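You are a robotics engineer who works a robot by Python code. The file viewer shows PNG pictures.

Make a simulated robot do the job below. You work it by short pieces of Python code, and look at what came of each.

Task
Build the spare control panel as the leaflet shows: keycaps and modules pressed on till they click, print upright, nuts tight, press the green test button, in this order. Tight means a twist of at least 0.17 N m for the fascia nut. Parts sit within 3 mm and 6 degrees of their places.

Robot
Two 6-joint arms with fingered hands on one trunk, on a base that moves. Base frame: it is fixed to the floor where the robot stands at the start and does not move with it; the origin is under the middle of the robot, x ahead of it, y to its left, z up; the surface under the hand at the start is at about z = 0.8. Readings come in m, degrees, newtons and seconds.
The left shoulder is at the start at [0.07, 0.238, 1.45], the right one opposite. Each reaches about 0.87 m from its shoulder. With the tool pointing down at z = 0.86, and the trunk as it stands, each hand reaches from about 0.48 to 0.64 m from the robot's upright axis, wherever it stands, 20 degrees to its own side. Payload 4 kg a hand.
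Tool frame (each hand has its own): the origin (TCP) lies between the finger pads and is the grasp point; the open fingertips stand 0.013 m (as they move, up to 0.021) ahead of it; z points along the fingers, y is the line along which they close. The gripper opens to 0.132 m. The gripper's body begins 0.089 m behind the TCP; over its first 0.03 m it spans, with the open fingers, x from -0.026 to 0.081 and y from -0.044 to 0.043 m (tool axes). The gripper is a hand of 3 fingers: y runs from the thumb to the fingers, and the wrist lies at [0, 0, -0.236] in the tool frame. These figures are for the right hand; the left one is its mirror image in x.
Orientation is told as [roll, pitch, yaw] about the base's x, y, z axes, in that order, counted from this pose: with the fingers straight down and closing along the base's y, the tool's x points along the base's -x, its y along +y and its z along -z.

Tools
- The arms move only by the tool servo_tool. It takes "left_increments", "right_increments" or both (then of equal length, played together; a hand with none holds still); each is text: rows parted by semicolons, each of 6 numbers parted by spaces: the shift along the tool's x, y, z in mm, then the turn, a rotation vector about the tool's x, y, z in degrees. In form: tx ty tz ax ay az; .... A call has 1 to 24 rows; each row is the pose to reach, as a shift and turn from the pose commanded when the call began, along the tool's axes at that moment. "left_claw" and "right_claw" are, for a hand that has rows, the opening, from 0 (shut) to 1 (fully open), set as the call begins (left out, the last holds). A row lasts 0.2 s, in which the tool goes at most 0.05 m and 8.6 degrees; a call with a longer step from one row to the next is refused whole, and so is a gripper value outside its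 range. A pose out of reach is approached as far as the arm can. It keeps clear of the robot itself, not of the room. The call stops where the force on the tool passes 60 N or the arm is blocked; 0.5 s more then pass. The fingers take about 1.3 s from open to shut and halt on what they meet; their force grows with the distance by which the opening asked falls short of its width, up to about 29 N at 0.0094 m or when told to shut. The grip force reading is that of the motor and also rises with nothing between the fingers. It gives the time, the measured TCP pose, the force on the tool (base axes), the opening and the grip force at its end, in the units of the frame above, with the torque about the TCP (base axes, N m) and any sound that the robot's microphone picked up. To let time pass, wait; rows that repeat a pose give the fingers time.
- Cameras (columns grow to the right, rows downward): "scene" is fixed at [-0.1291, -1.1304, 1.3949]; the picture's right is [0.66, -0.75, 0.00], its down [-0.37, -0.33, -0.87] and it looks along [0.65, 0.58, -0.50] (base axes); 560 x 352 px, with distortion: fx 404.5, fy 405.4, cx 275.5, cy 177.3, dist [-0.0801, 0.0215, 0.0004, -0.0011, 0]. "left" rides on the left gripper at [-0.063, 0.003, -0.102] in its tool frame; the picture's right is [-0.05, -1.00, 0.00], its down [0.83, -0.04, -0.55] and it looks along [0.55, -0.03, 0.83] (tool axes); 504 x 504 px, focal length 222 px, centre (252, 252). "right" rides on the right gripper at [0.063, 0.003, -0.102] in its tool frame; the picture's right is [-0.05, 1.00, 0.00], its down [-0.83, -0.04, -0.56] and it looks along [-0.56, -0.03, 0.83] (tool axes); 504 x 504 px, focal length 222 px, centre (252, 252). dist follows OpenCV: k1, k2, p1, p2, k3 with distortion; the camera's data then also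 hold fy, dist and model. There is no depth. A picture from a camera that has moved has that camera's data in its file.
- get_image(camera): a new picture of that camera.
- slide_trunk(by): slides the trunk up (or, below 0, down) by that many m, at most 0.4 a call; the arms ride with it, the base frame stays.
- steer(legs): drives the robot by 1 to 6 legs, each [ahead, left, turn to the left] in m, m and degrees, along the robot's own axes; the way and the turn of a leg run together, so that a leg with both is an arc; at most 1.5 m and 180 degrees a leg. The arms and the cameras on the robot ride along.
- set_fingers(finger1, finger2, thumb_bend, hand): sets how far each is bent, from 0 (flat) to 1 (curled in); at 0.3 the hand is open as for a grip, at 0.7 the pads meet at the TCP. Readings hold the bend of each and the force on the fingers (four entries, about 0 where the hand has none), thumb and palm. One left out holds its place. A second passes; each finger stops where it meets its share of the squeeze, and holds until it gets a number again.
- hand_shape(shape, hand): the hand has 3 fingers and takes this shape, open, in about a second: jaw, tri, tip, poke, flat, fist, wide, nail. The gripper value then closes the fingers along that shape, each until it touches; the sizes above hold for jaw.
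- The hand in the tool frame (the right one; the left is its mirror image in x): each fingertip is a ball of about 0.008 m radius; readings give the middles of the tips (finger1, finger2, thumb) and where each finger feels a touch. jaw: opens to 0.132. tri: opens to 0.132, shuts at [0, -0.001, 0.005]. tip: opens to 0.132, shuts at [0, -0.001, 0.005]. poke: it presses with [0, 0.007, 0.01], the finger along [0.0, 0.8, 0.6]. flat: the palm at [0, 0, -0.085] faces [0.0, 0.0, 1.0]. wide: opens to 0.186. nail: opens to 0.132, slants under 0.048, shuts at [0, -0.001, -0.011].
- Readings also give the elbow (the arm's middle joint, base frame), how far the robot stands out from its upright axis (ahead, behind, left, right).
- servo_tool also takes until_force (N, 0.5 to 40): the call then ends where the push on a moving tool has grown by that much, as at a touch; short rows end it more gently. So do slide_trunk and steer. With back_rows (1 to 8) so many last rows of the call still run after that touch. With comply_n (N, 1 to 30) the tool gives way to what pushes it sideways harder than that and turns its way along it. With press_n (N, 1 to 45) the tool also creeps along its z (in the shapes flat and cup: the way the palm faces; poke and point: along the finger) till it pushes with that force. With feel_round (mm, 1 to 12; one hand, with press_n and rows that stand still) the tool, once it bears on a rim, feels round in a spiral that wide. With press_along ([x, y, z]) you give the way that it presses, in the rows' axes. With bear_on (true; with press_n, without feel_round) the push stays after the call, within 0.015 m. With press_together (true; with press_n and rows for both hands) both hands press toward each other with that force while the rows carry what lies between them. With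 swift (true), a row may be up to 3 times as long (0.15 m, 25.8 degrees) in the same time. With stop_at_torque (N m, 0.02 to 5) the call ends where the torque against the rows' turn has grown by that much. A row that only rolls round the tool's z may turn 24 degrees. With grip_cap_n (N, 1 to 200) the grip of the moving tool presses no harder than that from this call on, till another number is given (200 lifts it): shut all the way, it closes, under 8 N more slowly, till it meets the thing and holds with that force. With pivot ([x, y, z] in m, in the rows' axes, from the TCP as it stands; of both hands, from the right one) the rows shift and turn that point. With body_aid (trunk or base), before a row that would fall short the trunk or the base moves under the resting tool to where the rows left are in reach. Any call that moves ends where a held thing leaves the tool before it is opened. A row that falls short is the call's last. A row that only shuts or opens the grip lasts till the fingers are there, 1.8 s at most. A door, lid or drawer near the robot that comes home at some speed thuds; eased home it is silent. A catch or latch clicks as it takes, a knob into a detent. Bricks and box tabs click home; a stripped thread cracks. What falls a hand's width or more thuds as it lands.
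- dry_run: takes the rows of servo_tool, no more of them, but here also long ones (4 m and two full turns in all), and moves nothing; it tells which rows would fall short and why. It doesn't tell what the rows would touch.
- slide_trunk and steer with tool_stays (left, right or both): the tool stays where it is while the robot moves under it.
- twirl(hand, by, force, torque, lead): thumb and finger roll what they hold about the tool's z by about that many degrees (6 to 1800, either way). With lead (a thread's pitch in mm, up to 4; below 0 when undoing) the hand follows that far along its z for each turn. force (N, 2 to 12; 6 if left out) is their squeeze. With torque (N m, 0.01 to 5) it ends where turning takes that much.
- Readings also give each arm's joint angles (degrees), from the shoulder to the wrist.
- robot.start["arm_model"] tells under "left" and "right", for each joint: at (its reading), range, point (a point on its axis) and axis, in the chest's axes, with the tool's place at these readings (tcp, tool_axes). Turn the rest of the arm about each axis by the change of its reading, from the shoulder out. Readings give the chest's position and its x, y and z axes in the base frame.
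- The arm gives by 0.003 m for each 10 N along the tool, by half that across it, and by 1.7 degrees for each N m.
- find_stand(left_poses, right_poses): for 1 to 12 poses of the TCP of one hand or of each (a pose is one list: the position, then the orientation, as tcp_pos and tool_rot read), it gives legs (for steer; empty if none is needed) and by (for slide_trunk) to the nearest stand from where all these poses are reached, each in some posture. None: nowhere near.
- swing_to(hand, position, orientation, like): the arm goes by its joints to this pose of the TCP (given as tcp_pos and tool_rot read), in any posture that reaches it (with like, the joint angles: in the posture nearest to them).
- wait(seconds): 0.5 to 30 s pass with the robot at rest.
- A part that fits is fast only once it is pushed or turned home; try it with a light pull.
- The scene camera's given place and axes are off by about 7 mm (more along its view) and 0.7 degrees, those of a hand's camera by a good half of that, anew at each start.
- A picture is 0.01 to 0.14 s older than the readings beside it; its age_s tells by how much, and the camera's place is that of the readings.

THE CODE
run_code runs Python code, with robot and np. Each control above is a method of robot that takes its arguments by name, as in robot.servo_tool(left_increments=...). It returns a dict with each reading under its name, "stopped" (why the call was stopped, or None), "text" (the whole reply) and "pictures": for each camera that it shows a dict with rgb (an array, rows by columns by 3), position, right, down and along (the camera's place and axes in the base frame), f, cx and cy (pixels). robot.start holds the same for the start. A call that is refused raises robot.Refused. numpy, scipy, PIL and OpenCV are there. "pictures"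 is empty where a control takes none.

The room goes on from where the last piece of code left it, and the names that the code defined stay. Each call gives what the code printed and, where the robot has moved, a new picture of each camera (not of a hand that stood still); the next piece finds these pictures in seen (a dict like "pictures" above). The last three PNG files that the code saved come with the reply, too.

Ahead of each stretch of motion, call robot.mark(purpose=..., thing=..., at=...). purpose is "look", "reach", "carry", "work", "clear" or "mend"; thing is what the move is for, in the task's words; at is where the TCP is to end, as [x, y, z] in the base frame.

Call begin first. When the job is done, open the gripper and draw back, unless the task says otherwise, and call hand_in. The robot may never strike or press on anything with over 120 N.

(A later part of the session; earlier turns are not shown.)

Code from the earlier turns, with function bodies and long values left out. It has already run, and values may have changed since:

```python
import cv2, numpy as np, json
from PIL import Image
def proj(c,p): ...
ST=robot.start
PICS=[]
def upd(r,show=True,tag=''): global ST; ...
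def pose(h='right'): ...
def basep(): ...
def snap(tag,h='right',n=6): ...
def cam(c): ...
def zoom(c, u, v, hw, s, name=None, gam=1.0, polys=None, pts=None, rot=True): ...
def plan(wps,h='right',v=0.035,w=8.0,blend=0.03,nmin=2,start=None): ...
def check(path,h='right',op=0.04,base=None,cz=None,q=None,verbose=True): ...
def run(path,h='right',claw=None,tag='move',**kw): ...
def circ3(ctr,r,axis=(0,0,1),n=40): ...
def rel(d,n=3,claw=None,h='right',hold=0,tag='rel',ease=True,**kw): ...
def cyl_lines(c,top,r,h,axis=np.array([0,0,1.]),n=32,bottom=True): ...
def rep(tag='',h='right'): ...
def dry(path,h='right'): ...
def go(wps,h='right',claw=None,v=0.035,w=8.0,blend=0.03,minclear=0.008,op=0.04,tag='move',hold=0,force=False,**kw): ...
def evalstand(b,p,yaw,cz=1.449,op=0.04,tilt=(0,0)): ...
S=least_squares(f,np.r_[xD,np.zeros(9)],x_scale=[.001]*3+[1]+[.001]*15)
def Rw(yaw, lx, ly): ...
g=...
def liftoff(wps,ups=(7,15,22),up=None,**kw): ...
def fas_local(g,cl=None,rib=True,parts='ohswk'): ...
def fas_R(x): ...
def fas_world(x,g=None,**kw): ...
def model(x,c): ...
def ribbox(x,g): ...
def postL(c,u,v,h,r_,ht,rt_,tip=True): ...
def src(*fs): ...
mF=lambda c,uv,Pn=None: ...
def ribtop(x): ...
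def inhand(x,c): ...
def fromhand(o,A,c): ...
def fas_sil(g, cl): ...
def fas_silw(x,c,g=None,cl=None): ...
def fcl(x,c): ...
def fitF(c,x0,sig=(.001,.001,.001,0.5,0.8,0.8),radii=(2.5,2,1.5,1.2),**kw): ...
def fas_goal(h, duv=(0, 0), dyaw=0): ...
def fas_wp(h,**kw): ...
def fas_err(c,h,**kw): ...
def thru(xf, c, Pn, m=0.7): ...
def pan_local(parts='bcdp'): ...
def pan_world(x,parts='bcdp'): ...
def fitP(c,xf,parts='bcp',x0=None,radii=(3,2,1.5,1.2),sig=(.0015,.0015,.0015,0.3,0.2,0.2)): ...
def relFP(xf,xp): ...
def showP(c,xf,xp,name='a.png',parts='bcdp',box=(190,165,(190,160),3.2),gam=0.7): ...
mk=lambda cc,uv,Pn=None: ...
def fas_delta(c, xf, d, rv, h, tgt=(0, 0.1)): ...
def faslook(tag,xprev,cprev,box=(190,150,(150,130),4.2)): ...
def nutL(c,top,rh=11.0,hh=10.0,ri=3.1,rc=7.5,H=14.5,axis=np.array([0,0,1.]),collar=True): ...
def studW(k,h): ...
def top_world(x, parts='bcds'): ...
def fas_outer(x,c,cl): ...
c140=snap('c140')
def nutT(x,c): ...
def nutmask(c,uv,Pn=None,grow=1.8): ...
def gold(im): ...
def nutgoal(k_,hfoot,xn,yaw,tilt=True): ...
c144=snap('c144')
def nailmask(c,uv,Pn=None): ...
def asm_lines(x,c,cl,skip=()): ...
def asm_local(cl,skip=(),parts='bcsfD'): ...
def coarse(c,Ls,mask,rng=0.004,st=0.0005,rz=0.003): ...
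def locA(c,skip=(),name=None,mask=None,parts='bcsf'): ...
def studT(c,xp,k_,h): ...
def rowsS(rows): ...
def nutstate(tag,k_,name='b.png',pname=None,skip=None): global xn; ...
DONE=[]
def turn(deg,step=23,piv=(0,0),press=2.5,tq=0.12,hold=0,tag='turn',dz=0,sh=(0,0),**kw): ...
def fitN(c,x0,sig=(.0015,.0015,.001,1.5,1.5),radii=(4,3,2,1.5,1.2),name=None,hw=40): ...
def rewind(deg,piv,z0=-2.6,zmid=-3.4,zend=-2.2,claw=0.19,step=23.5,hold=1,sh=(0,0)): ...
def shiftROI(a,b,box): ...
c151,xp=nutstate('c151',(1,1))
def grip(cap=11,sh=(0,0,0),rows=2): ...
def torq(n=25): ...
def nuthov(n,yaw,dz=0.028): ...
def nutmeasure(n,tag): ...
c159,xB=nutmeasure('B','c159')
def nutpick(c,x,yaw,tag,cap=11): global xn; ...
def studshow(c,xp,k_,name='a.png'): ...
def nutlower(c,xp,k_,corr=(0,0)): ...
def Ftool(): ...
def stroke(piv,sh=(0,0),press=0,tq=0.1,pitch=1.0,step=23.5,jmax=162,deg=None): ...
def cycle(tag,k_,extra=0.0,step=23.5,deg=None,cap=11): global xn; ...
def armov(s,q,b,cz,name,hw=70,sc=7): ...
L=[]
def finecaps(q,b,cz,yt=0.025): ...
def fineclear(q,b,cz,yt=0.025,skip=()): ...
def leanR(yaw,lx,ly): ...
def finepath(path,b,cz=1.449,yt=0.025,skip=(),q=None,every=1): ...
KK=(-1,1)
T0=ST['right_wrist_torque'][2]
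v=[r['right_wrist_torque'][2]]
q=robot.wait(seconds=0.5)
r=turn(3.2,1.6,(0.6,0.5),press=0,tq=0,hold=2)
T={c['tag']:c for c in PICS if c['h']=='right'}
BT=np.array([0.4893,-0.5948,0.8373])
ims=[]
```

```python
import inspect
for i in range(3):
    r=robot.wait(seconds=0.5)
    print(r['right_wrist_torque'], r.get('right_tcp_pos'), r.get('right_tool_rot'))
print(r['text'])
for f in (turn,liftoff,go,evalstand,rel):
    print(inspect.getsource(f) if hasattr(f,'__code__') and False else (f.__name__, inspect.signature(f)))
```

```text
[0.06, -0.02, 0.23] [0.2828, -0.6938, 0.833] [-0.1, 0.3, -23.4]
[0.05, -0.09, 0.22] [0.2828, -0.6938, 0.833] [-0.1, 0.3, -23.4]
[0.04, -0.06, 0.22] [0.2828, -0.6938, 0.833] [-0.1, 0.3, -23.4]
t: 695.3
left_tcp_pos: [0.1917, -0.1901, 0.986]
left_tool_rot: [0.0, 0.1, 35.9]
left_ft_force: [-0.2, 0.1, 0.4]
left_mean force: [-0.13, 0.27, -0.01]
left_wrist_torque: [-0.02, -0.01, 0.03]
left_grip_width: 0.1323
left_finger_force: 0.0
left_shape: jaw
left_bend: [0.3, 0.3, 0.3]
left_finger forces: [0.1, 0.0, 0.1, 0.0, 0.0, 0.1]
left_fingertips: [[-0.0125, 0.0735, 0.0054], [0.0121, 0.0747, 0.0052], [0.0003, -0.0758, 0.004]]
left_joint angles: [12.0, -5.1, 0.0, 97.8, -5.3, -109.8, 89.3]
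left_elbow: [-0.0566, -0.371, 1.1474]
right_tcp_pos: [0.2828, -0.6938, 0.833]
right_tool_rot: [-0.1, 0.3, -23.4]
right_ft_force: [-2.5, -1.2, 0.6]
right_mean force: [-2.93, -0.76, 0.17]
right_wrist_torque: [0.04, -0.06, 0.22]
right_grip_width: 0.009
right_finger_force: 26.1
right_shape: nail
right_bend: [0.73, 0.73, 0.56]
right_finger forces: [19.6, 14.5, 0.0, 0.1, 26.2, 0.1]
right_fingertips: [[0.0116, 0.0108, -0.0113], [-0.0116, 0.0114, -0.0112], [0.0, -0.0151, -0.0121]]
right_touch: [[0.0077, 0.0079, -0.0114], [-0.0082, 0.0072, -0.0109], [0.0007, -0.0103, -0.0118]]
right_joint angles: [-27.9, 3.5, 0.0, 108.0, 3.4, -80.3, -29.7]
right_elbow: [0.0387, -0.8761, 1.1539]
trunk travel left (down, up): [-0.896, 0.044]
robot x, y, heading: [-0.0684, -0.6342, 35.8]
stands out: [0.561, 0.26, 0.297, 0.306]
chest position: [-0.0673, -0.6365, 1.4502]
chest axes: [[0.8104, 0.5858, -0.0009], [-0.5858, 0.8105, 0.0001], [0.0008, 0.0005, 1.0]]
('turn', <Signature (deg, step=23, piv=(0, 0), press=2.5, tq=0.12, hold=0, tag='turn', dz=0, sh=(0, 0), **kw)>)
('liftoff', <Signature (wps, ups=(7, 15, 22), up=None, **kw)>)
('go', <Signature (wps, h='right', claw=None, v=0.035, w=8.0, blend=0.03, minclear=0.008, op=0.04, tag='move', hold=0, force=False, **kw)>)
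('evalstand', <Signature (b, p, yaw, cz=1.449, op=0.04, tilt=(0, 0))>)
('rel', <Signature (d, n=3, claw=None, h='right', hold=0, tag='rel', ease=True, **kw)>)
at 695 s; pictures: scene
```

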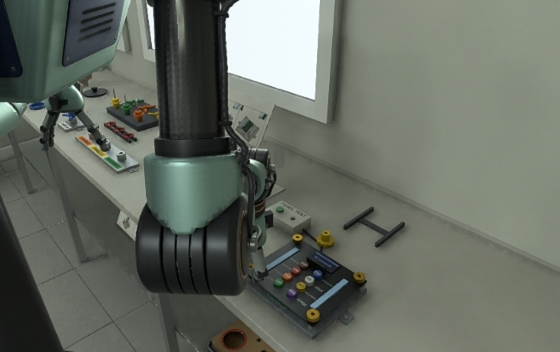

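```python
print([k for k in T.keys()][-60:])
BT0=np.array([0.486,-0.591,0.839])
res=[]
for k,c in T.items():
    try:
        d=BT0-np.array(c['position']); z=d@np.array(c['along'])
        if z<=0: continue
        u=c['cx']+c['f']*(d@np.array(c['right']))/z; v=c['cy']+c['f']*(d@np.array(c['down']))/z
        if 15<u<490 and 15<v<490: res.append((round(float(np.linalg.norm(d)),3),k,int(u),int(v)))
    except Exception as e: pass
res.sort(); print(res[:60])
```

```text
<lambda> (f)
['c162', 'c163', 'c164', 'c164g', 'c164e', 'c165', 'c165g', 'c165e', 'c166', 'c166g', 'c166e', 'c167', 'c167g', 'c167e', 'c168', 'c169', 'c170', 'c171', 'c172a', 'c172b', 'c173', 'c174', 'c175', 'c176', 'c176g', 'c176e', 'c177', 'c177g', 'c177e', 'c178', 'c178g', 'c178e', 'c179', 'c179g', 'c179e', 'c180', 'c181', 'c182', 'c183', 'c184', 'c185', 'c186', 'c187', 'c188', 'c189', 'c189g', 'c189e', 'c190', 'c190g', 'c190e', 'c191', 'c191g', 'c191e', 'c192', 'c192g', 'c192e', 'c193', 'c193g', 'c193e', 'c194']
[(0.082, 'grip_buz', 176, 84), (0.104, 'c159', 408, 27), (0.112, 'over_buz', 199, 96), (0.151, 'c100', 229, 200), (0.151, 'c112', 231, 210), (0.19, 'c143', 95, 406), (0.19, 'carry_red', 421, 187), (0.191, 'c141', 97, 400), (0.191, 'c142', 94, 402), (0.199, 'c158', 396, 345), (0.201, 'c157', 388, 348), (0.204, 'c153', 134, 352), (0.204, 'c154', 134, 354), (0.204, 'c155', 365, 356), (0.204, 'c156', 366, 357), (0.205, 'c148', 135, 347), (0.205, 'c151', 134, 348), (0.206, 'c149', 136, 348), (0.209, 'c145', 165, 359), (0.216, 'c144', 168, 345), (0.224, 'c140', 260, 367), (0.244, 'c74', 487, 301), (0.249, 'touch_bar3', 413, 368), (0.252, 'tb4', 409, 361), (0.252, 'tb5', 409, 361), (0.252, 'tb8', 409, 359), (0.252, 'touch_bar', 413, 363), (0.252, 'touch_bar2', 413, 366), (0.253, 'hover_bar', 410, 360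), (0.254, 'hb5', 408, 356), (0.254, 'tb7', 409, 358), (0.255, 'c61', 18, 193), (0.255, 'hb4', 403, 353), (0.255, 'n', 407, 357), (0.255, 'tb6', 407, 357), (0.258, 'hover_bar3', 402, 354), (0.261, 'standA2', 213, 253), (0.263, 'after_bar1', 397, 336), (0.286, 'touch_buz', 434, 382), (0.287, 'hover_buz', 436, 387), (0.287, 'pull_buz', 431, 377), (0.288, 'c194', 449, 389), (0.29, 'c62', 468, 254), (0.296, 'c116', 257, 364), (0.302, 'c193e', 256, 426), (0.304, 'standA', 220, 233), (0.354, 'c176g', 112, 425), (0.354, 'c177', 111, 424), (0.354, 'c178', 114, 426), (0.355, 'c177g', 111, 426), (0.355, 'c179', 112, 426), (0.356, 'c176', 110, 425), (0.356, 'c178g', 113, 428), (0.356, 'c179g', 111, 429), (0.357, 'c174', 123, 428), (0.359, 'c173', 129, 416), (0.374, 'leaflet', 125, 258), (0.402, 'c58', 330, 386), (0.559, 'grip_bar2', 85, 486), (0.567, 'over_bar2', 104, 465)]
at 695 s; pictures: none, as the robot has not moved
```

```python
from PIL import Image
tags=['c159','c100','c112','c143','c158','c153','c144','c140','c194']
ims=[]
for k in tags:
    c=T[k]; uv=proj(c,BT0)
    u,v=float(np.ravel(uv)[0]),float(np.ravel(uv)[1])
    d=np.linalg.norm(BT0-np.array(c['position']))
    hw=int(np.clip(0.028*222/d*1.3,20,80))
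    rgb=np.asarray(c['rgb']).astype(np.uint8)
    im=Image.fromarray(rgb).crop((int(u)-hw,int(v)-hw,int(u)+hw,int(v)+hw)).resize((360,360),Image.BICUBIC)
    from PIL import ImageDraw
    dr=ImageDraw.Draw(im); s=360/(2*hw)
    P=np.array([np.ravel(proj(c,p)) for p in circ3(BT0,0.0097)])
    for p in P[::2]:
        x=(p[0]+0.5-(int(u)-hw))*s;y=(p[1]+0.5-(int(v)-hw))*s
        dr.ellipse((x-1,y-1,x+1,y+1),fill=(255,0,0))
    dr.text((4,4),k,fill=(255,255,0))
    ims.append(im)
W=Image.new('RGB',(1080,1080))
for i,im in enumerate(ims): W.paste(im,((i%3)*360,(i//3)*360))
W.save('btn.png')
```

```text
at 695 s; pictures: btn.png
```

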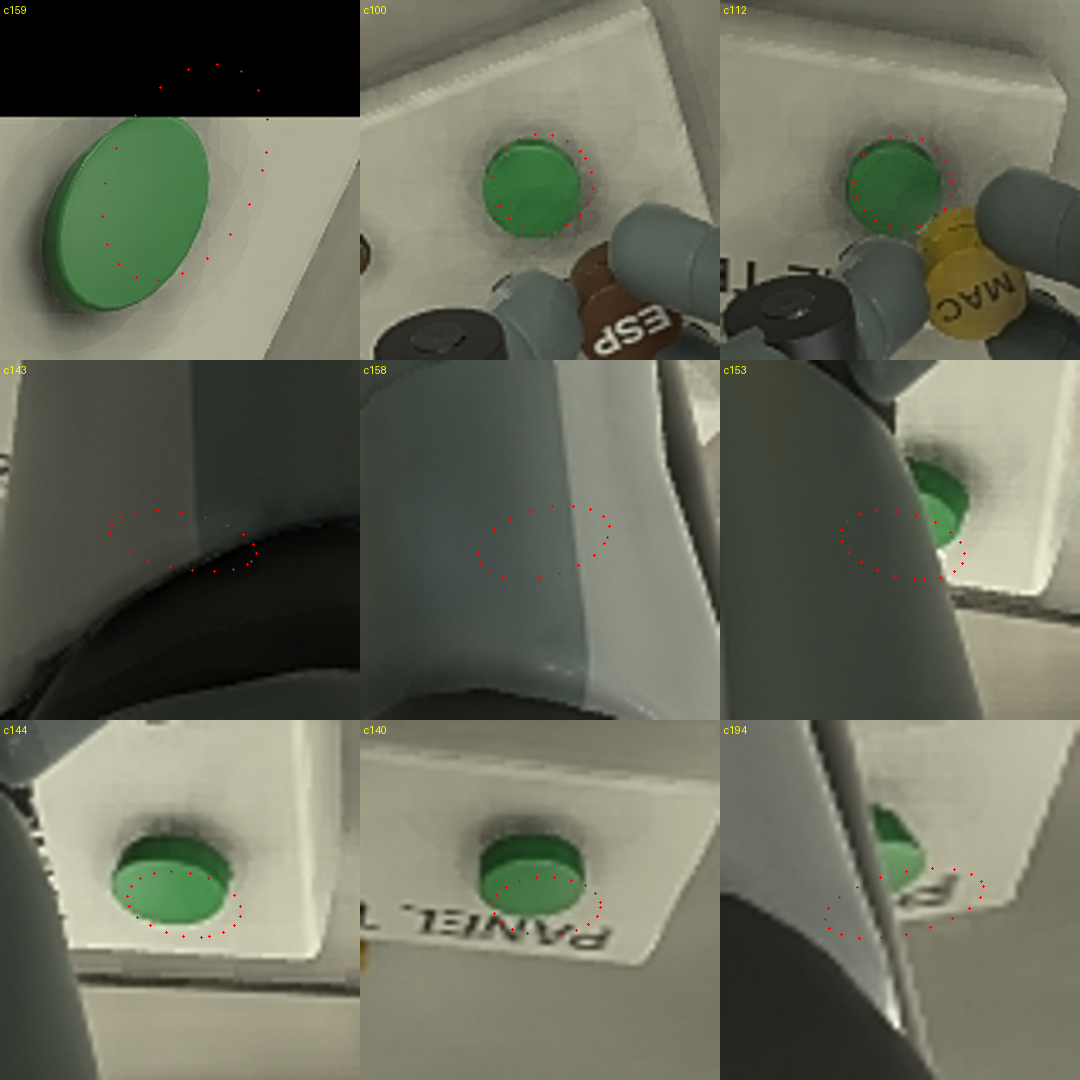

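```python
import cv2
from scipy.optimize import least_squares
def gmask(c,u,v,hw):
    rgb=np.asarray(c['rgb']).astype(float)
    g=(rgb[...,1]-0.5*(rgb[...,0]+rgb[...,2]))/(rgb.sum(2)/3+8)
    m=(g>0.28).astype(np.uint8)
    M=np.zeros_like(m); M[max(0,v-hw):v+hw,max(0,u-hw):u+hw]=1
    m*=M
    n,lab,st,ce=cv2.connectedComponentsWithStats(m)
    if n<2: return None
    i=1+np.argmax(st[1:,4])
    return (lab==i).astype(np.uint8),ce[i],st[i]
obs={}
for k in ['c100','c112','c144','c140','carry_red','over_buz','grip_buz','c116','standA2','c145','c159']:
    c=T[k]; uv=np.ravel(proj(c,BT0))
    d=np.linalg.norm(BT0-np.array(c['position']))
    o=gmask(c,int(uv[0]),int(uv[1]),int(0.028*222/d*1.5))
    if o is None: print(k,None); continue
    print(k,uv.round(1),o[1].round(1),o[2])
    obs[k]=o
def projN(c,P):
    return np.array([np.ravel(proj(c,p)) for p in P])
def sil(c,x):
    P=np.vstack([circ3(np.array([x[0],x[1],x[2]]),x[3],n=36),circ3(np.array([x[0],x[1],0.8315]),x[3],n=36)])
    U=projN(c,P).astype(np.float32)
    return cv2.convexHull(U)
def resid(x,keys):
    out=[]
    for k in keys:
        m=obs[k][0]
        cs,_=cv2.findContours(m,cv2.RETR_EXTERNAL,cv2.CHAIN_APPROX_NONE)
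        pts=cs[0][:,0,:].astype(float)
        pts=pts[pts[:,1]>1]
        idx=np.linspace(0,len(pts)-1,24).astype(int)
        H=sil(T[k],x)
        d=np.linalg.norm(BT0-np.array(T[k]['position']))
        out+= [(cv2.pointPolygonTest(H,(float(p[0]),float(p[1])),True)-0.5)*d/222*1000 for p in pts[idx]]
    return np.array(out)
for keys in (['c100','c112','c144','c140'],['c100','c112','c144','c140','c159'],list(obs)):
    s=least_squares(resid,[0.485,-0.592,0.838,0.0092],args=(keys,),diff_step=None,x_scale=0.001,loss='soft_l1',jac=lambda x,keys: np.array([(resid(x+np.eye(4)[i]*2e-4,keys)-resid(x-np.eye(4)[i]*2e-4,keys))/4e-4 for i in range(4)]).T)
    rr=resid(s.x,keys).reshape(len(keys),-1)
    print(keys,s.x.round(4),np.sqrt((rr**2).mean(1)).round(2))
```

```text
c100 [229.3 200.8] [226.2 202.2] [212 188  29  29 681]
c112 [231.6 210.7] [231.2 214.4] [215 198  39  40 758]
c144 [168.4 345.6] [165.8 340.4] [154 332  24  18 351]
c140 [260.8 367.9] [257.7 361.5] [248 354  21  16 288]
carry_red [421.9 187.4] [409.4 185.9] [393 171  34  30 750]
over_buz [199.1  96.5] [194.4 106. ] [ 171   79   48   55 2028]
grip_buz [176.4  84.1] [172.7  98.1] [ 140   60   66   77 3915]
c116 [257.6 364.1] [254.8 360.2] [247 354  16  13 169]
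standA2 [213.4 254. ] [210.3 252.9] [202 246  17  15 205]
c145 [165.3 359.9] [163.4 353.6] [151 344  25  20 379]
c159 [408.5  27. ] [384.8  41. ] [ 349    0   72   83 4431]
['c100', 'c112', 'c144', 'c140'] [ 0.4885 -0.5928  0.8372  0.0098] [1.1  4.35 1.1  2.06]
['c100', 'c112', 'c144', 'c140', 'c159'] [ 0.4888 -0.5937  0.835   0.0101] [0.67 4.91 2.34 1.32 1.19]
['c100', 'c112', 'c144', 'c140', 'carry_red', 'over_buz', 'grip_buz', 'c116', 'standA2', 'c145', 'c159'] [ 0.4888 -0.594   0.836   0.0098] [0.7  5.02 2.02 1.7  5.73 0.79 0.88 1.31 0.74 1.61 1.16]
at 695 s; pictures: none, as the robot has not moved
```

```python
BT=np.array([0.4886,-0.5935,0.8363])
print(pose())
for yaw in (-23,0,15,30,45):
    for z in (0.875,0.842):
        try: print(yaw,z,evalstand(basep(),[BT[0],BT[1],z],yaw,op=0.04))
        except Exception as e: print(yaw,'err',e)
p0=np.array([0.2828,-0.6938,0.833])
wps=[[p0[0],p0[1],0.865,0,0,-23.4],[0.31,-0.68,0.888,0,0,-18],[0.46,-0.607,0.888,0,0,12],[BT[0],BT[1],0.878,0,0,15]]
path=plan(wps,v=0.035)
print(len(path))
print(check(path))
print(dry(path))
```

```text
(array([ 0.2828, -0.6938,  0.833 ]), array([[-0.9177,  0.3971, -0.0055],
       [ 0.3971,  0.9178,  0.0005],
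       [ 0.0052, -0.0017, -1.    ]]))
-23 err setting an array element with a sequence. The requested array has an inhomogeneous shape after 1 dimensions. The detected shape was (2,) + inhomogeneous part.
-23 err setting an array element with a sequence. The requested array has an inhomogeneous shape after 1 dimensions. The detected shape was (2,) + inhomogeneous part.
0 err setting an array element with a sequence. The requested array has an inhomogeneous shape after 1 dimensions. The detected shape was (2,) + inhomogeneous part.
0 err setting an array element with a sequence. The requested array has an inhomogeneous shape after 1 dimensions. The detected shape was (2,) + inhomogeneous part.
15 err setting an array element with a sequence. The requested array has an inhomogeneous shape after 1 dimensions. The detected shape was (2,) + inhomogeneous part.
15 err setting an array element with a sequence. The requested array has an inhomogeneous shape after 1 dimensions. The detected shape was (2,) + inhomogeneous part.
30 err setting an array element with a sequence. The requested array has an inhomogeneous shape after 1 dimensions. The detected shape was (2,) + inhomogeneous part.
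30 err setting an array element with a sequence. The requested array has an inhomogeneous shape after 1 dimensions. The detected shape was (2,) + inhomogeneous part.
45 err setting an array element with a sequence. The requested array has an inhomogeneous shape after 1 dimensions. The detected shape was (2,) + inhomogeneous part.
45 err setting an array element with a sequence. The requested array has an inhomogeneous shape after 1 dimensions. The detected shape was (2,) + inhomogeneous part.
9
rows 9 ik err 0.0 [] joint margin 21 clear (0.032, 'f', 5) q end [ 12.   8.  78.   7. -90. -71.]
(np.float64(0.006046844288704734), 0.032, array([ 11.5144,   7.6206,   0.    ,  77.9794,   7.4537, -89.7034, -70.7838]))
True
at 695 s; pictures: scene
```

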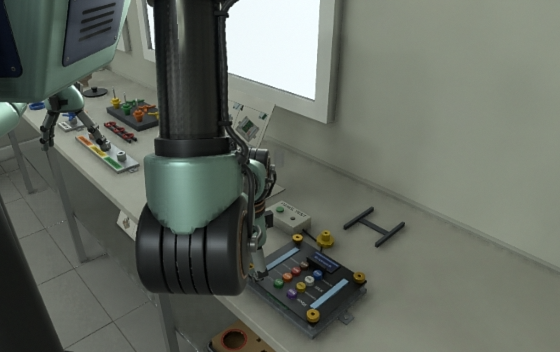

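```python
robot.mark(purpose="clear",thing="fascia nut",at=[0.2828,-0.6938,0.862])
r=liftoff([[0.2828,-0.6938,0.866,0,0,-23.4]],ups=(0.3,3,10,18,26),claw=0.25,op=0.04) if False else None
import dis
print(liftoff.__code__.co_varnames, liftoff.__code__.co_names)
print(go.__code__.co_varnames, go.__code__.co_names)
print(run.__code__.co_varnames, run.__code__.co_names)
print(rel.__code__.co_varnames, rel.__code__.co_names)
print(type(path), type(path[0]), path[0])
```

```text
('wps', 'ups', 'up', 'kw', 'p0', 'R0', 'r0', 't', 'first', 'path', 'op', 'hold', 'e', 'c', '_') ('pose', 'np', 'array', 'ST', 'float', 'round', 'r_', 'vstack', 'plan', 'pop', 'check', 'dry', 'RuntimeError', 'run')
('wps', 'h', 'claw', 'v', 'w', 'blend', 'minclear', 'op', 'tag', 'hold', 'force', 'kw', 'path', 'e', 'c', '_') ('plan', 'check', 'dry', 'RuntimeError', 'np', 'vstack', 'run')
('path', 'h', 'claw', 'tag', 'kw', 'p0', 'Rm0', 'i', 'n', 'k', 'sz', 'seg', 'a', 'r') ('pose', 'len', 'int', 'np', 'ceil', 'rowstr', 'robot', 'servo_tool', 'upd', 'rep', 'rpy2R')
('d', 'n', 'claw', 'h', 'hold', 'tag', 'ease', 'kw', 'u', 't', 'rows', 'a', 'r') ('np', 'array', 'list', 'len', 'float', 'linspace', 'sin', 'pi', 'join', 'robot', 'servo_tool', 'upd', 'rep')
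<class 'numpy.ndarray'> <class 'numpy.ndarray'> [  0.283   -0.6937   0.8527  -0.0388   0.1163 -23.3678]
at 695 s; pictures: none, as the robot has not moved
```

```python
robot.mark(purpose="clear",thing="fascia nut",at=[0.2828,-0.6938,0.868])
r=liftoff([[0.2828,-0.6938,0.868,0,0,-23.4]],ups=(0.3,3,10,18,26),claw=0.25,op=0.04)
print([l for l in r['text'].split('\n') if 'heard' in l or 'sound' in l or 'stopp' in l] if isinstance(r,dict) else r)
robot.mark(purpose="reach",thing="green test button",at=[float(BT[0]),float(BT[1]),0.878])
r=go([[0.31,-0.68,0.888,0,0,-18],[0.46,-0.607,0.888,0,0,12],[BT[0],BT[1],0.878,0,0,15]],v=0.035)
print([l for l in r['text'].split('\n') if 'heard' in l or 'sound' in l or 'stopp' in l] if isinstance(r,dict) else r)
snap('c195'); 
```

```text
rows 7 ik err 0.0 [] joint margin 27 clear (0.126, 'f', 0) q end [-29.   4. 115.   4. -86. -29.]
lift t 699.0 p [0.2842, -0.6941, 0.8677] rot [0.1, 0.0, -23.7] F [0.7, 0.5, 0.5] T [0.0, 0.03, -0.01] w 0.0339 g 0.0 stop  
[]
rows 8 ik err 0.0 [] joint margin 21 clear (0.032, 'f', 4) q end [ 12.   8.  78.   7. -90. -71.]
move t 701.0 p [0.4882, -0.5941, 0.8774] rot [0.0, 0.2, 15.0] F [0.2, -0.2, 0.1] T [0.0, -0.01, -0.03] w 0.0339 g 0.2 stop  
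[]
at 701 s; pictures: scene, right
```

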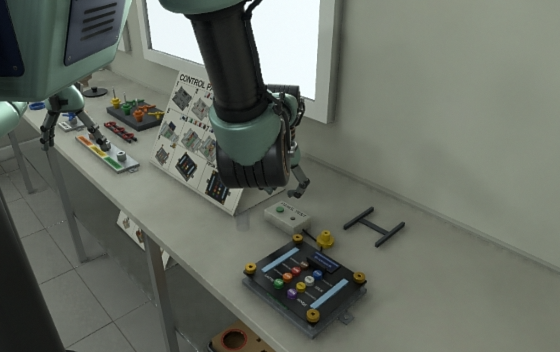

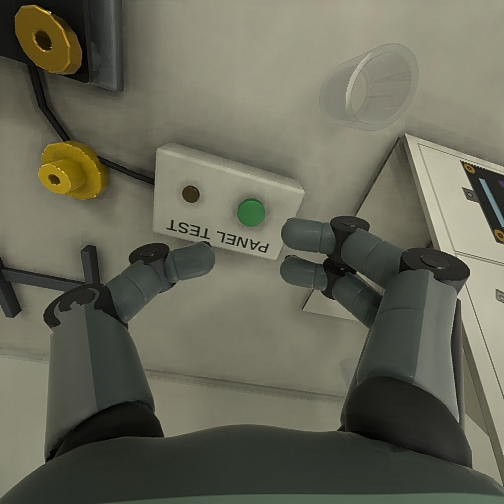

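```python
c=T['c195']
o=gmask(c,251,212,40); obs['c195']=o
s=least_squares(lambda x:resid([x[0],x[1],0.8365,x[2]],['c195']),[0.488,-0.593,0.0095],jac=lambda x: np.array([(resid([*(x+np.eye(3)[i]*2e-4)[:2],0.8365,(x+np.eye(3)[i]*2e-4)[2]],['c195'])-resid([*(x-np.eye(3)[i]*2e-4)[:2],0.8365,(x-np.eye(3)[i]*2e-4)[2]],['c195']))/4e-4 for i in range(3)]).T,x_scale=0.001)
print(s.x)
ims=[np.asarray(robot.get_image(camera='scene')['pictures']['scene']['rgb']).astype(float) for i in range(8)]
S=np.mean(ims,0)
S_before=S.copy()
g=(np.clip(S/255,0,1)**0.7*255).astype(np.uint8)
Image.fromarray(g).crop((230,185,410,345)).resize((1080,960),Image.LANCZOS).save('panel_scene.png')
L=np.asarray(T['leaflet']['rgb']).astype(np.uint8)
Image.fromarray(L).resize((1008,1008),Image.LANCZOS).save('leaf.png')
print([k for k in T if 'leaf' in k])
```

```text
Traceback (most recent call last):
  File "code329", line 1, in <module>
    c=T['c195']
      ~^^^^^^^^
KeyError: 'c195'
at 701 s; pictures: none, as the robot has not moved
```

```python
T['c195']=snap('c195')
c=T['c195']
print(type(c), c.keys() if hasattr(c,'keys') else None)
o=gmask(c,251,212,40); obs['c195']=o
s=least_squares(lambda x:resid([x[0],x[1],0.8365,x[2]],['c195']),[0.488,-0.593,0.0095],jac=lambda x: np.array([(resid([*(x+np.eye(3)[i]*2e-4)[:2],0.8365,(x+np.eye(3)[i]*2e-4)[2]],['c195'])-resid([*(x-np.eye(3)[i]*2e-4)[:2],0.8365,(x-np.eye(3)[i]*2e-4)[2]],['c195']))/4e-4 for i in range(3)]).T,x_scale=0.001)
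print(s.x)
ims=[np.asarray(robot.get_image(camera='scene')['pictures']['scene']['rgb']).astype(float) for i in range(8)]
S=np.mean(ims,0)
S_before=S.copy()
g=(np.clip(S/255,0,1)**0.7*255).astype(np.uint8)
Image.fromarray(g).crop((230,185,410,345)).resize((1080,960),Image.LANCZOS).save('panel_scene.png')
L=np.asarray(T['leaflet']['rgb']).astype(np.uint8)
Image.fromarray(L).resize((1008,1008),Image.LANCZOS).save('leaf.png')
print([k for k in T if 'leaf' in k])
```

```text
<class 'dict'> dict_keys(['position', 'right', 'down', 'along', 'f', 'cx', 'cy', 'age_s', 'rgb', 'rgbf', 'tag', 'h', 'p', 'R', 'tips', 'base'])
[ 0.4893 -0.5939  0.0098]
['leaflet']
at 701 s; pictures: panel_scene.png, leaf.png
```

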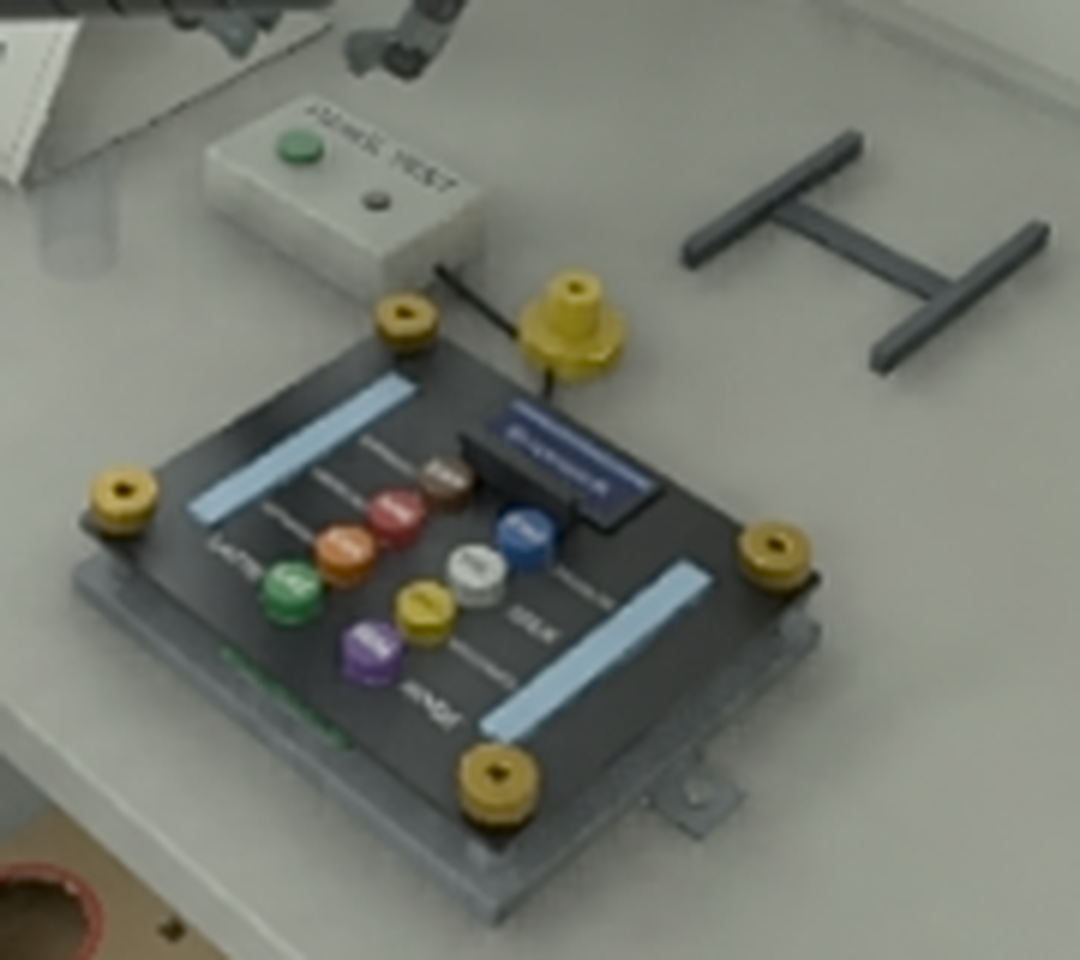

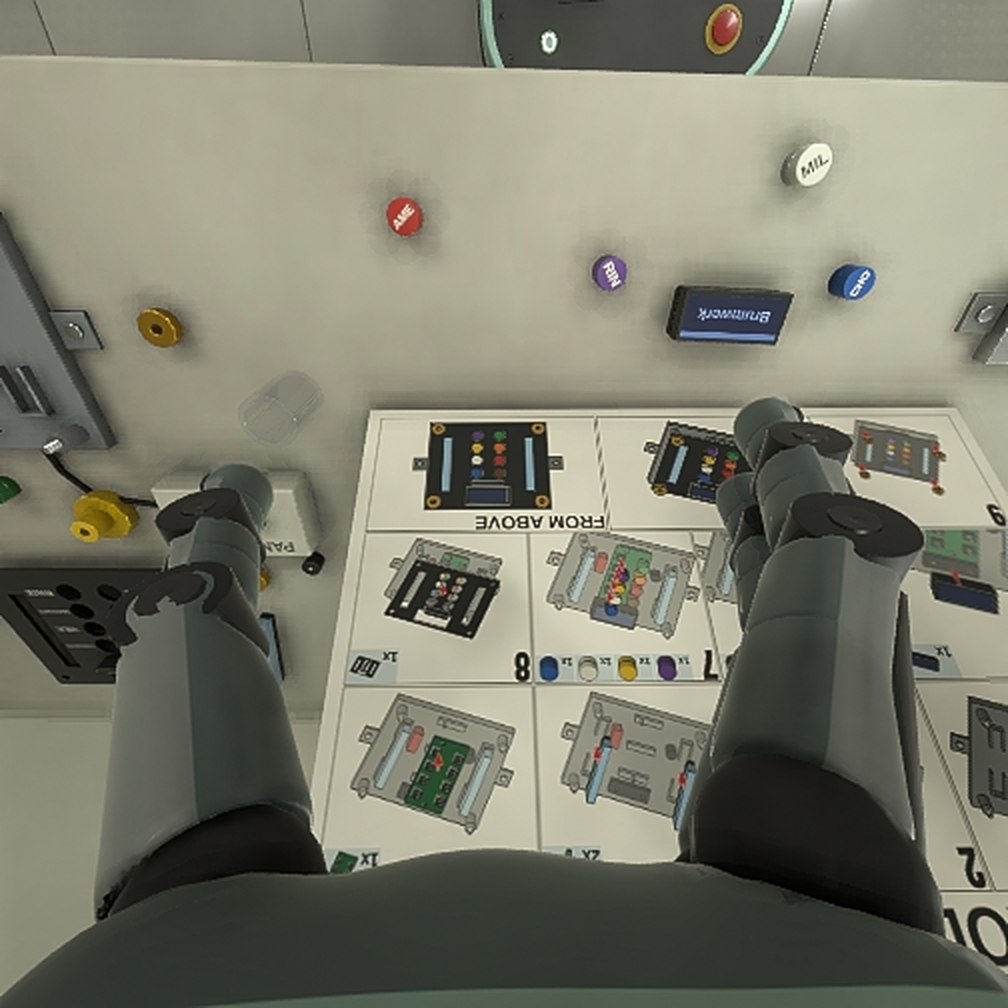

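```python
BT=np.array([0.4892,-0.5939,0.8365])
robot.mark(purpose="reach",thing="green test button",at=[float(BT[0]),float(BT[1]),0.853])
r=robot.hand_shape(shape='poke',hand='right')
upd(r,False);rep('poke','right')
print(r['right_fingertips'],r['right_bend'],r['right_finger forces'])
T['c196']=snap('c196')
Image.fromarray(np.asarray(T['c196']['rgb']).astype(np.uint8)).resize((1008,1008),Image.LANCZOS).save('poke.png')
```

```text
poke t 702.6 p [0.488, -0.5942, 0.8774] rot [0.0, 0.1, 14.9] F [-0.1, -0.7, 0.1] T [0.02, 0.0, 0.01] w 0.0 g 0.1 stop  
[[0.0113, 0.0144, -0.0189], [-0.0117, 0.015, -0.0183], [0.0003, 0.027, -0.0138]] [0.73, 0.73, 1.0] [0.1, 0.0, 0.0, 0.0, 0.0, 0.0]
at 703 s; pictures: scene, right, poke.png
```

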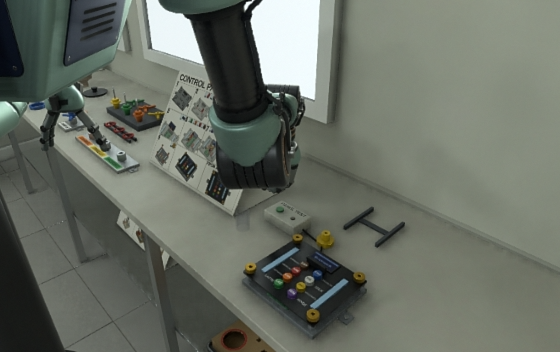

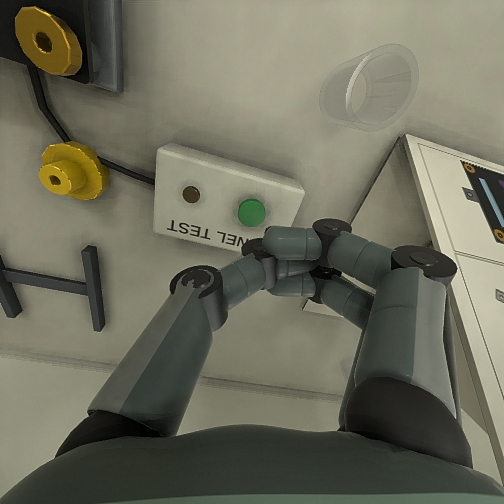

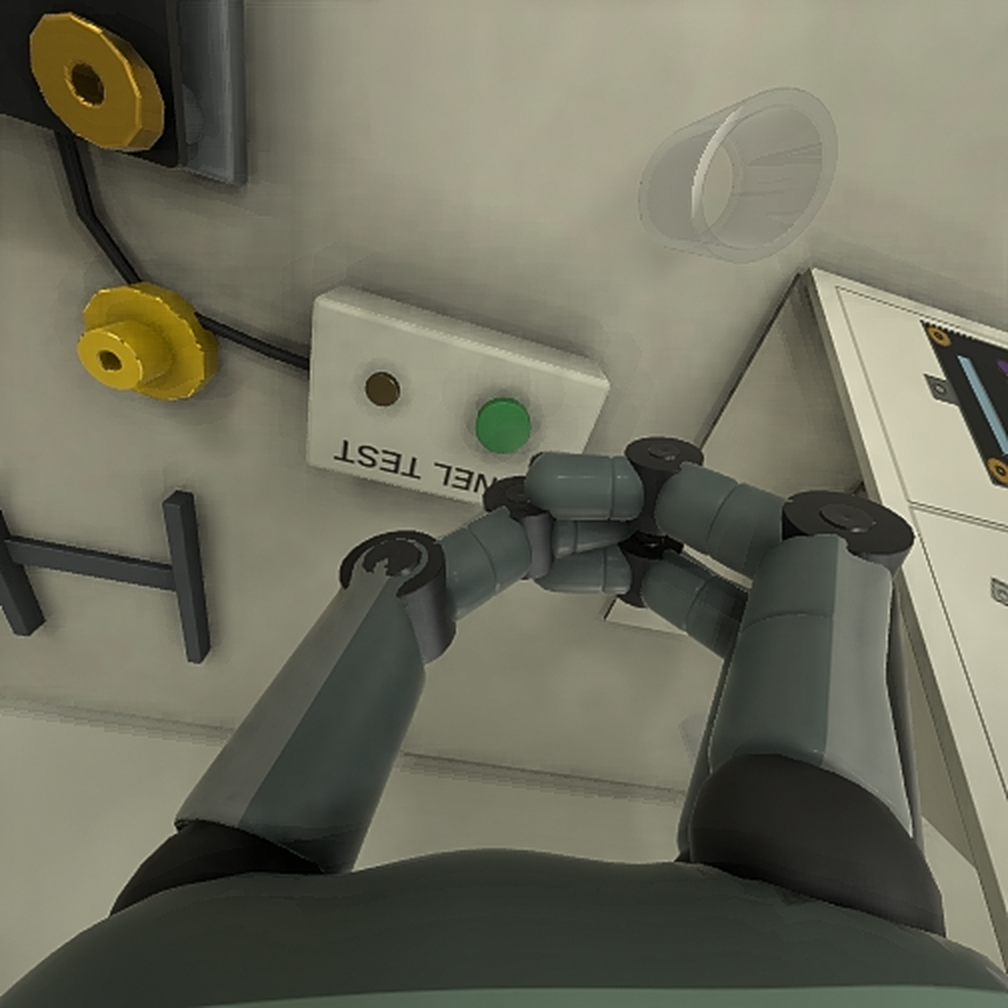

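```python
print(r['text'])
r2=robot.wait(seconds=0.5)
upd(r2,False)
print(r2['right_fingertips'],r2['right_bend'],r2['right_finger forces'],r2['right_shape'],r2.get('right_touch'))
```

```text
t: 702.6
left_tcp_pos: [0.1919, -0.1901, 0.986]
left_tool_rot: [0.0, 0.1, 35.9]
left_ft_force: [-0.4, 0.3, -0.6]
left_wrist_torque: [0.0, 0.02, 0.01]
left_grip_width: 0.1323
left_finger_force: 0.1
left_shape: jaw
left_bend: [0.3, 0.3, 0.3]
left_finger forces: [0.1, 0.0, 0.0, 0.0, 0.0, 0.0]
left_fingertips: [[-0.0125, 0.0735, 0.0054], [0.0121, 0.0747, 0.0052], [0.0003, -0.0758, 0.004]]
left_joint angles: [11.7, -5.2, 0.0, 98.2, -5.4, -109.9, 89.2]
left_elbow: [-0.0571, -0.3711, 1.1438]
right_tcp_pos: [0.488, -0.5942, 0.8774]
right_tool_rot: [0.0, 0.1, 14.9]
right_ft_force: [-0.1, -0.7, 0.1]
right_wrist_torque: [0.02, 0.0, 0.01]
right_grip_width: 0.0
right_finger_force: 0.1
right_shape: poke
right_bend: [0.73, 0.73, 1.0]
right_finger forces: [0.1, 0.0, 0.0, 0.0, 0.0, 0.0]
right_fingertips: [[0.0113, 0.0144, -0.0189], [-0.0117, 0.015, -0.0183], [0.0003, 0.027, -0.0138]]
right_joint angles: [10.6, 7.6, 0.0, 79.8, 7.4, -90.4, -70.4]
right_elbow: [0.2246, -0.7716, 1.1417]
trunk travel left (down, up): [-0.896, 0.044]
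robot x, y, heading: [-0.0684, -0.6342, 35.8]
stands out: [0.561, 0.26, 0.297, 0.341]
chest position: [-0.0666, -0.6357, 1.4494]
chest axes: [[0.8104, 0.5858, -0.0022], [-0.5858, 0.8105, 0.0003], [0.002, 0.0011, 1.0]]
[[0.0121, 0.0158, -0.0203], [-0.0117, 0.0162, -0.0212], [-0.0003, 0.0272, -0.0158]] [0.73, 0.73, 1.0] [0.0, 0.0, 0.0, 0.1, 0.1, 0.0] poke None
at 703 s; pictures: scene
```

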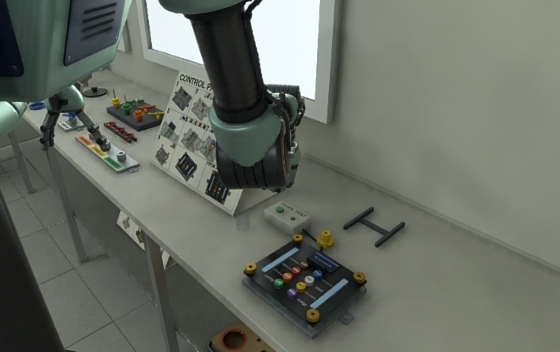

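```python
p,Rm=pose()
tgt=BT-Rm@np.array([0,0.006,0]); tgt[2]=0.859
d=Rm.T@(tgt-p)*1000
print(d)
rows='; '.join('%.2f %.2f %.2f 0 0 0'%tuple(d*s) for s in (0.2,0.55,0.85,1.0))
r=robot.servo_tool(right_increments=rows,right_claw=1.0)
upd(r,False);rep('appr','right')
print(r['right_fingertips'],r['right_bend'],r['right_finger forces'],r['right_shape'],r['right_grip_width'],r['stopped'])
T['c197']=snap('c197')
```

```text
[-1.2689 -6.0186 18.3978]
appr t 704.1 p [0.4889, -0.5989, 0.8583] rot [0.0, 0.2, 14.9] F [-0.2, -0.1, -0.4] T [0.0, 0.02, 0.03] w 0.0 g 0.0 stop  
[[0.0121, 0.0158, -0.0203], [-0.0117, 0.0162, -0.0212], [-0.0005, 0.0266, -0.0171]] [0.73, 0.73, 1.0] [0.1, 0.0, 0.0, 0.1, 0.0, 0.0] poke 0.0 None
at 704 s; pictures: scene, right
```

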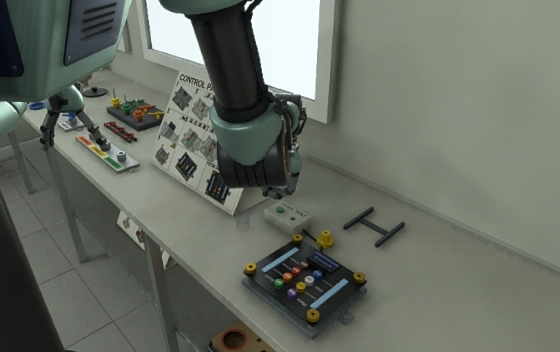

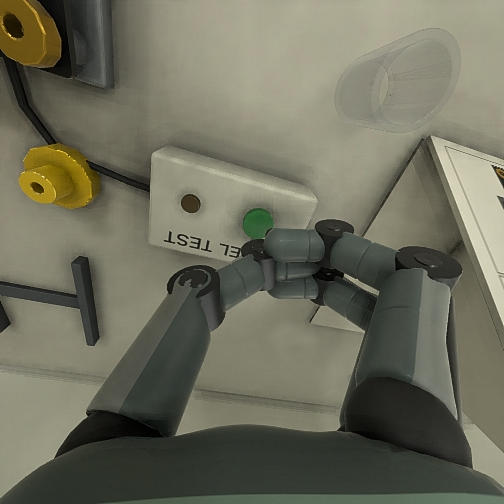

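```python
c=T['c197']
rgb=np.asarray(c['rgbf'] if c.get('rgbf') is not None else c['rgb']).astype(float)
g=(np.clip(rgb/255,0,1)**0.55*255).astype(np.uint8)
x0,y0,s=190,180,7
im=Image.fromarray(g).crop((x0,y0,x0+170,y0+140)).resize((170*s,140*s),Image.BICUBIC)
dr=ImageDraw.Draw(im)
p,Rm=pose()
def mk(q,col,lab=''):
    uv=np.ravel(proj(c,p+Rm@np.array(q))); x=(uv[0]+0.5-x0)*s;y=(uv[1]+0.5-y0)*s
    dr.ellipse((x-3,y-3,x+3,y+3),fill=col); dr.text((x+4,y),lab,fill=col)
for q in r['right_fingertips']: mk(q,(255,0,0),'tip')
for yy in (-5,0,5,10):
    for zz in (-20,-15,-10,-5):
        mk([0.008,yy/1000,zz/1000],(255,255,0),'%d,%d'%(yy,zz))
im.save('thumb.png')
o=gmask(c,258,222,40); obs['c197']=o
print(o[1], np.ravel(proj(c,BT)), Rm.T@(BT-p))
```

```text
[257.169 222.908] [257.0145 225.9409] [-0.0017  0.0048  0.0218]
at 704 s; pictures: thumb.png
```

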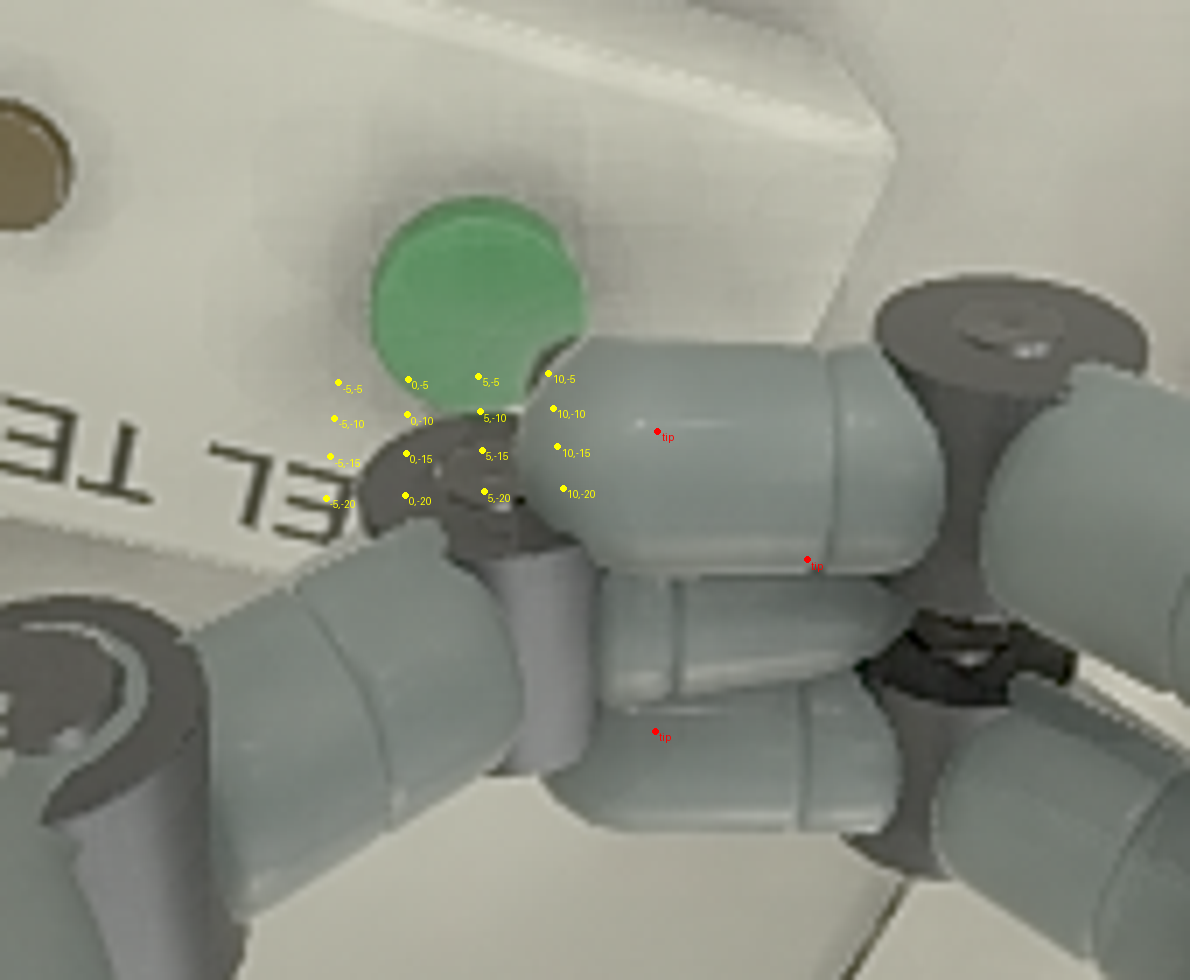

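```python
robot.mark(purpose="work",thing="green test button",at=[0.4905,-0.6030,0.824])
zs=[5,10,15,20,24,27,29,30.5,32,33.2,34.4,35.6,36.8,38,39,40,41]
rows=[]
for z in zs:
    s=min(1,z/20)
    rows.append('%.2f %.2f %.2f 0 0 0'%(-0.7*s,-4.2*s,z))
r=robot.servo_tool(right_increments='; '.join(rows),until_force=6)
upd(r,False);rep('press','right')
print(r['stopped'])
print('\n'.join(l for l in r['text'].split('\n') if not l.startswith('left')))
T['c198']=snap('c198')
```

```text
press t 707.1 p [0.4918, -0.6017, 0.8266] rot [0.1, 0.1, 14.9] F [-0.4, 1.3, 1.0] T [0.01, 0.04, 0.0] w 0.0 g 0.1 stop stopped in row 12 (right hand): the force on the tool changed by as much as {'heard': 'click'}
stopped in row 12 (right hand): the force on the tool changed by as much as was asked; the commanded pose now lies on the row's line, as far along as the tool got
t: 707.1
right_tcp_pos: [0.4918, -0.6017, 0.8266]
right_tool_rot: [0.1, 0.1, 14.9]
right_ft_force: [-0.4, 1.3, 1.0]
right_wrist_torque: [0.01, 0.04, 0.0]
right_grip_width: 0.0
right_finger_force: 0.1
right_shape: poke
right_bend: [0.73, 0.73, 1.0]
right_finger forces: [0.1, 0.1, 0.0, 0.1, 0.0, 0.0]
right_fingertips: [[0.0118, 0.0147, -0.0206], [-0.0121, 0.015, -0.0208], [0.0002, 0.0272, -0.016]]
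right_joint angles: [12.4, 7.7, 0.0, 67.9, 7.7, -80.4, -72.0]
right_elbow: [0.2327, -0.7653, 1.1445]
right joints allow a turn about the tool's z of: [240.0, -100.0]
trunk travel left (down, up): [-0.896, 0.044]
robot x, y, heading: [-0.0684, -0.6342, 35.8]
stands out: [0.561, 0.26, 0.297, 0.349]
chest position: [-0.0669, -0.6355, 1.4494]
chest axes: [[0.8104, 0.5858, -0.0021], [-0.5858, 0.8104, 0.0001], [0.0018, 0.0012, 1.0]]
heard: click
stopped in row 12 (right hand): the force on the tool changed by as much as was asked; the commanded pose now lies on the row's line, as far along as the tool got
at 707 s; pictures: scene, right
```

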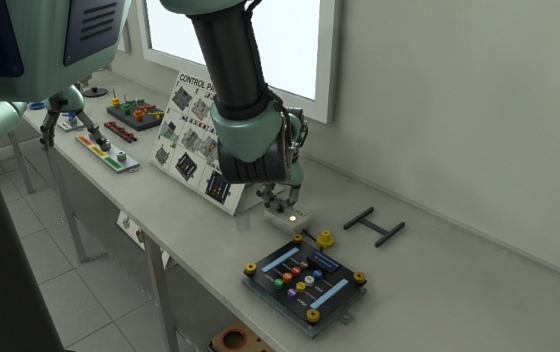

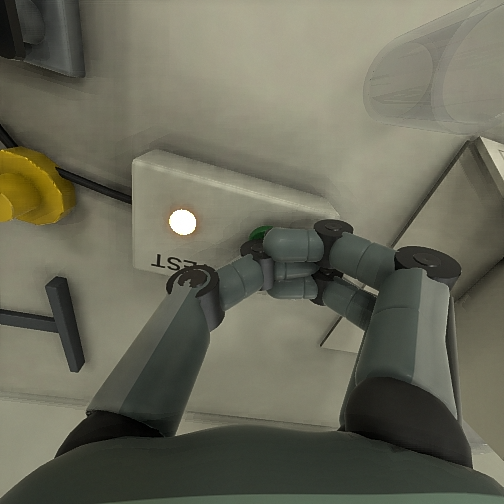

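```python
p,Rm=pose()
end=[0.30,-0.66,0.985]
robot.mark(purpose="clear",thing="green test button",at=end)
r=liftoff([[p[0],p[1],0.885,0,0,15],[0.44,-0.63,0.94,0,0,15],end+[0,0,15]],ups=(4,12,25),op=0.02,v=0.04)
print([l for l in r['text'].split('\n') if 'heard' in l],r['stopped'])
r=robot.hand_shape(shape='jaw',hand='right')
upd(r,False);rep('open','right')
print(r['right_fingertips'],r['right_grip_width'],[l for l in r['text'].split('\n') if 'heard' in l])
T['c199']=snap('c199')
ims=[np.asarray(robot.get_image(camera='scene')['pictures']['scene']['rgb']).astype(float) for i in range(8)]
S=np.mean(ims,0)
g=(np.clip(S/255,0,1)**0.7*255).astype(np.uint8)
Image.fromarray(g).crop((230,185,410,345)).resize((1080,960),Image.LANCZOS).save('panel_scene2.png')
rgb=np.asarray(T['c199']['rgbf']).astype(float)
Image.fromarray((np.clip(rgb/255,0,1)**0.7*255).astype(np.uint8)).resize((1260,1260),Image.LANCZOS).save('final_hand.png')
```

```text
rows 11 ik err 0.0 [] joint margin 5 clear (0.047, 'f', 0) q end [ -22.   -1.  132.   -1. -110.  -70.]
lift t 709.9 p [0.3005, -0.6628, 0.985] rot [0.0, 0.1, 14.9] F [-0.7, -0.2, 0.3] T [0.02, 0.01, 0.0] w 0.0 g 0.0 stop  
[] None
open t 710.8 p [0.2995, -0.6616, 0.9856] rot [0.0, 0.1, 14.9] F [0.3, -1.1, -0.1] T [-0.03, -0.02, 0.01] w 0.1304 g 0.0 stop  
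[[0.0119, 0.0682, 0.0072], [-0.0119, 0.0718, 0.0068], [0.0002, -0.0703, 0.0071]] 0.1304 []
at 711 s; pictures: scene, right, panel_scene2.png, final_hand.png
```

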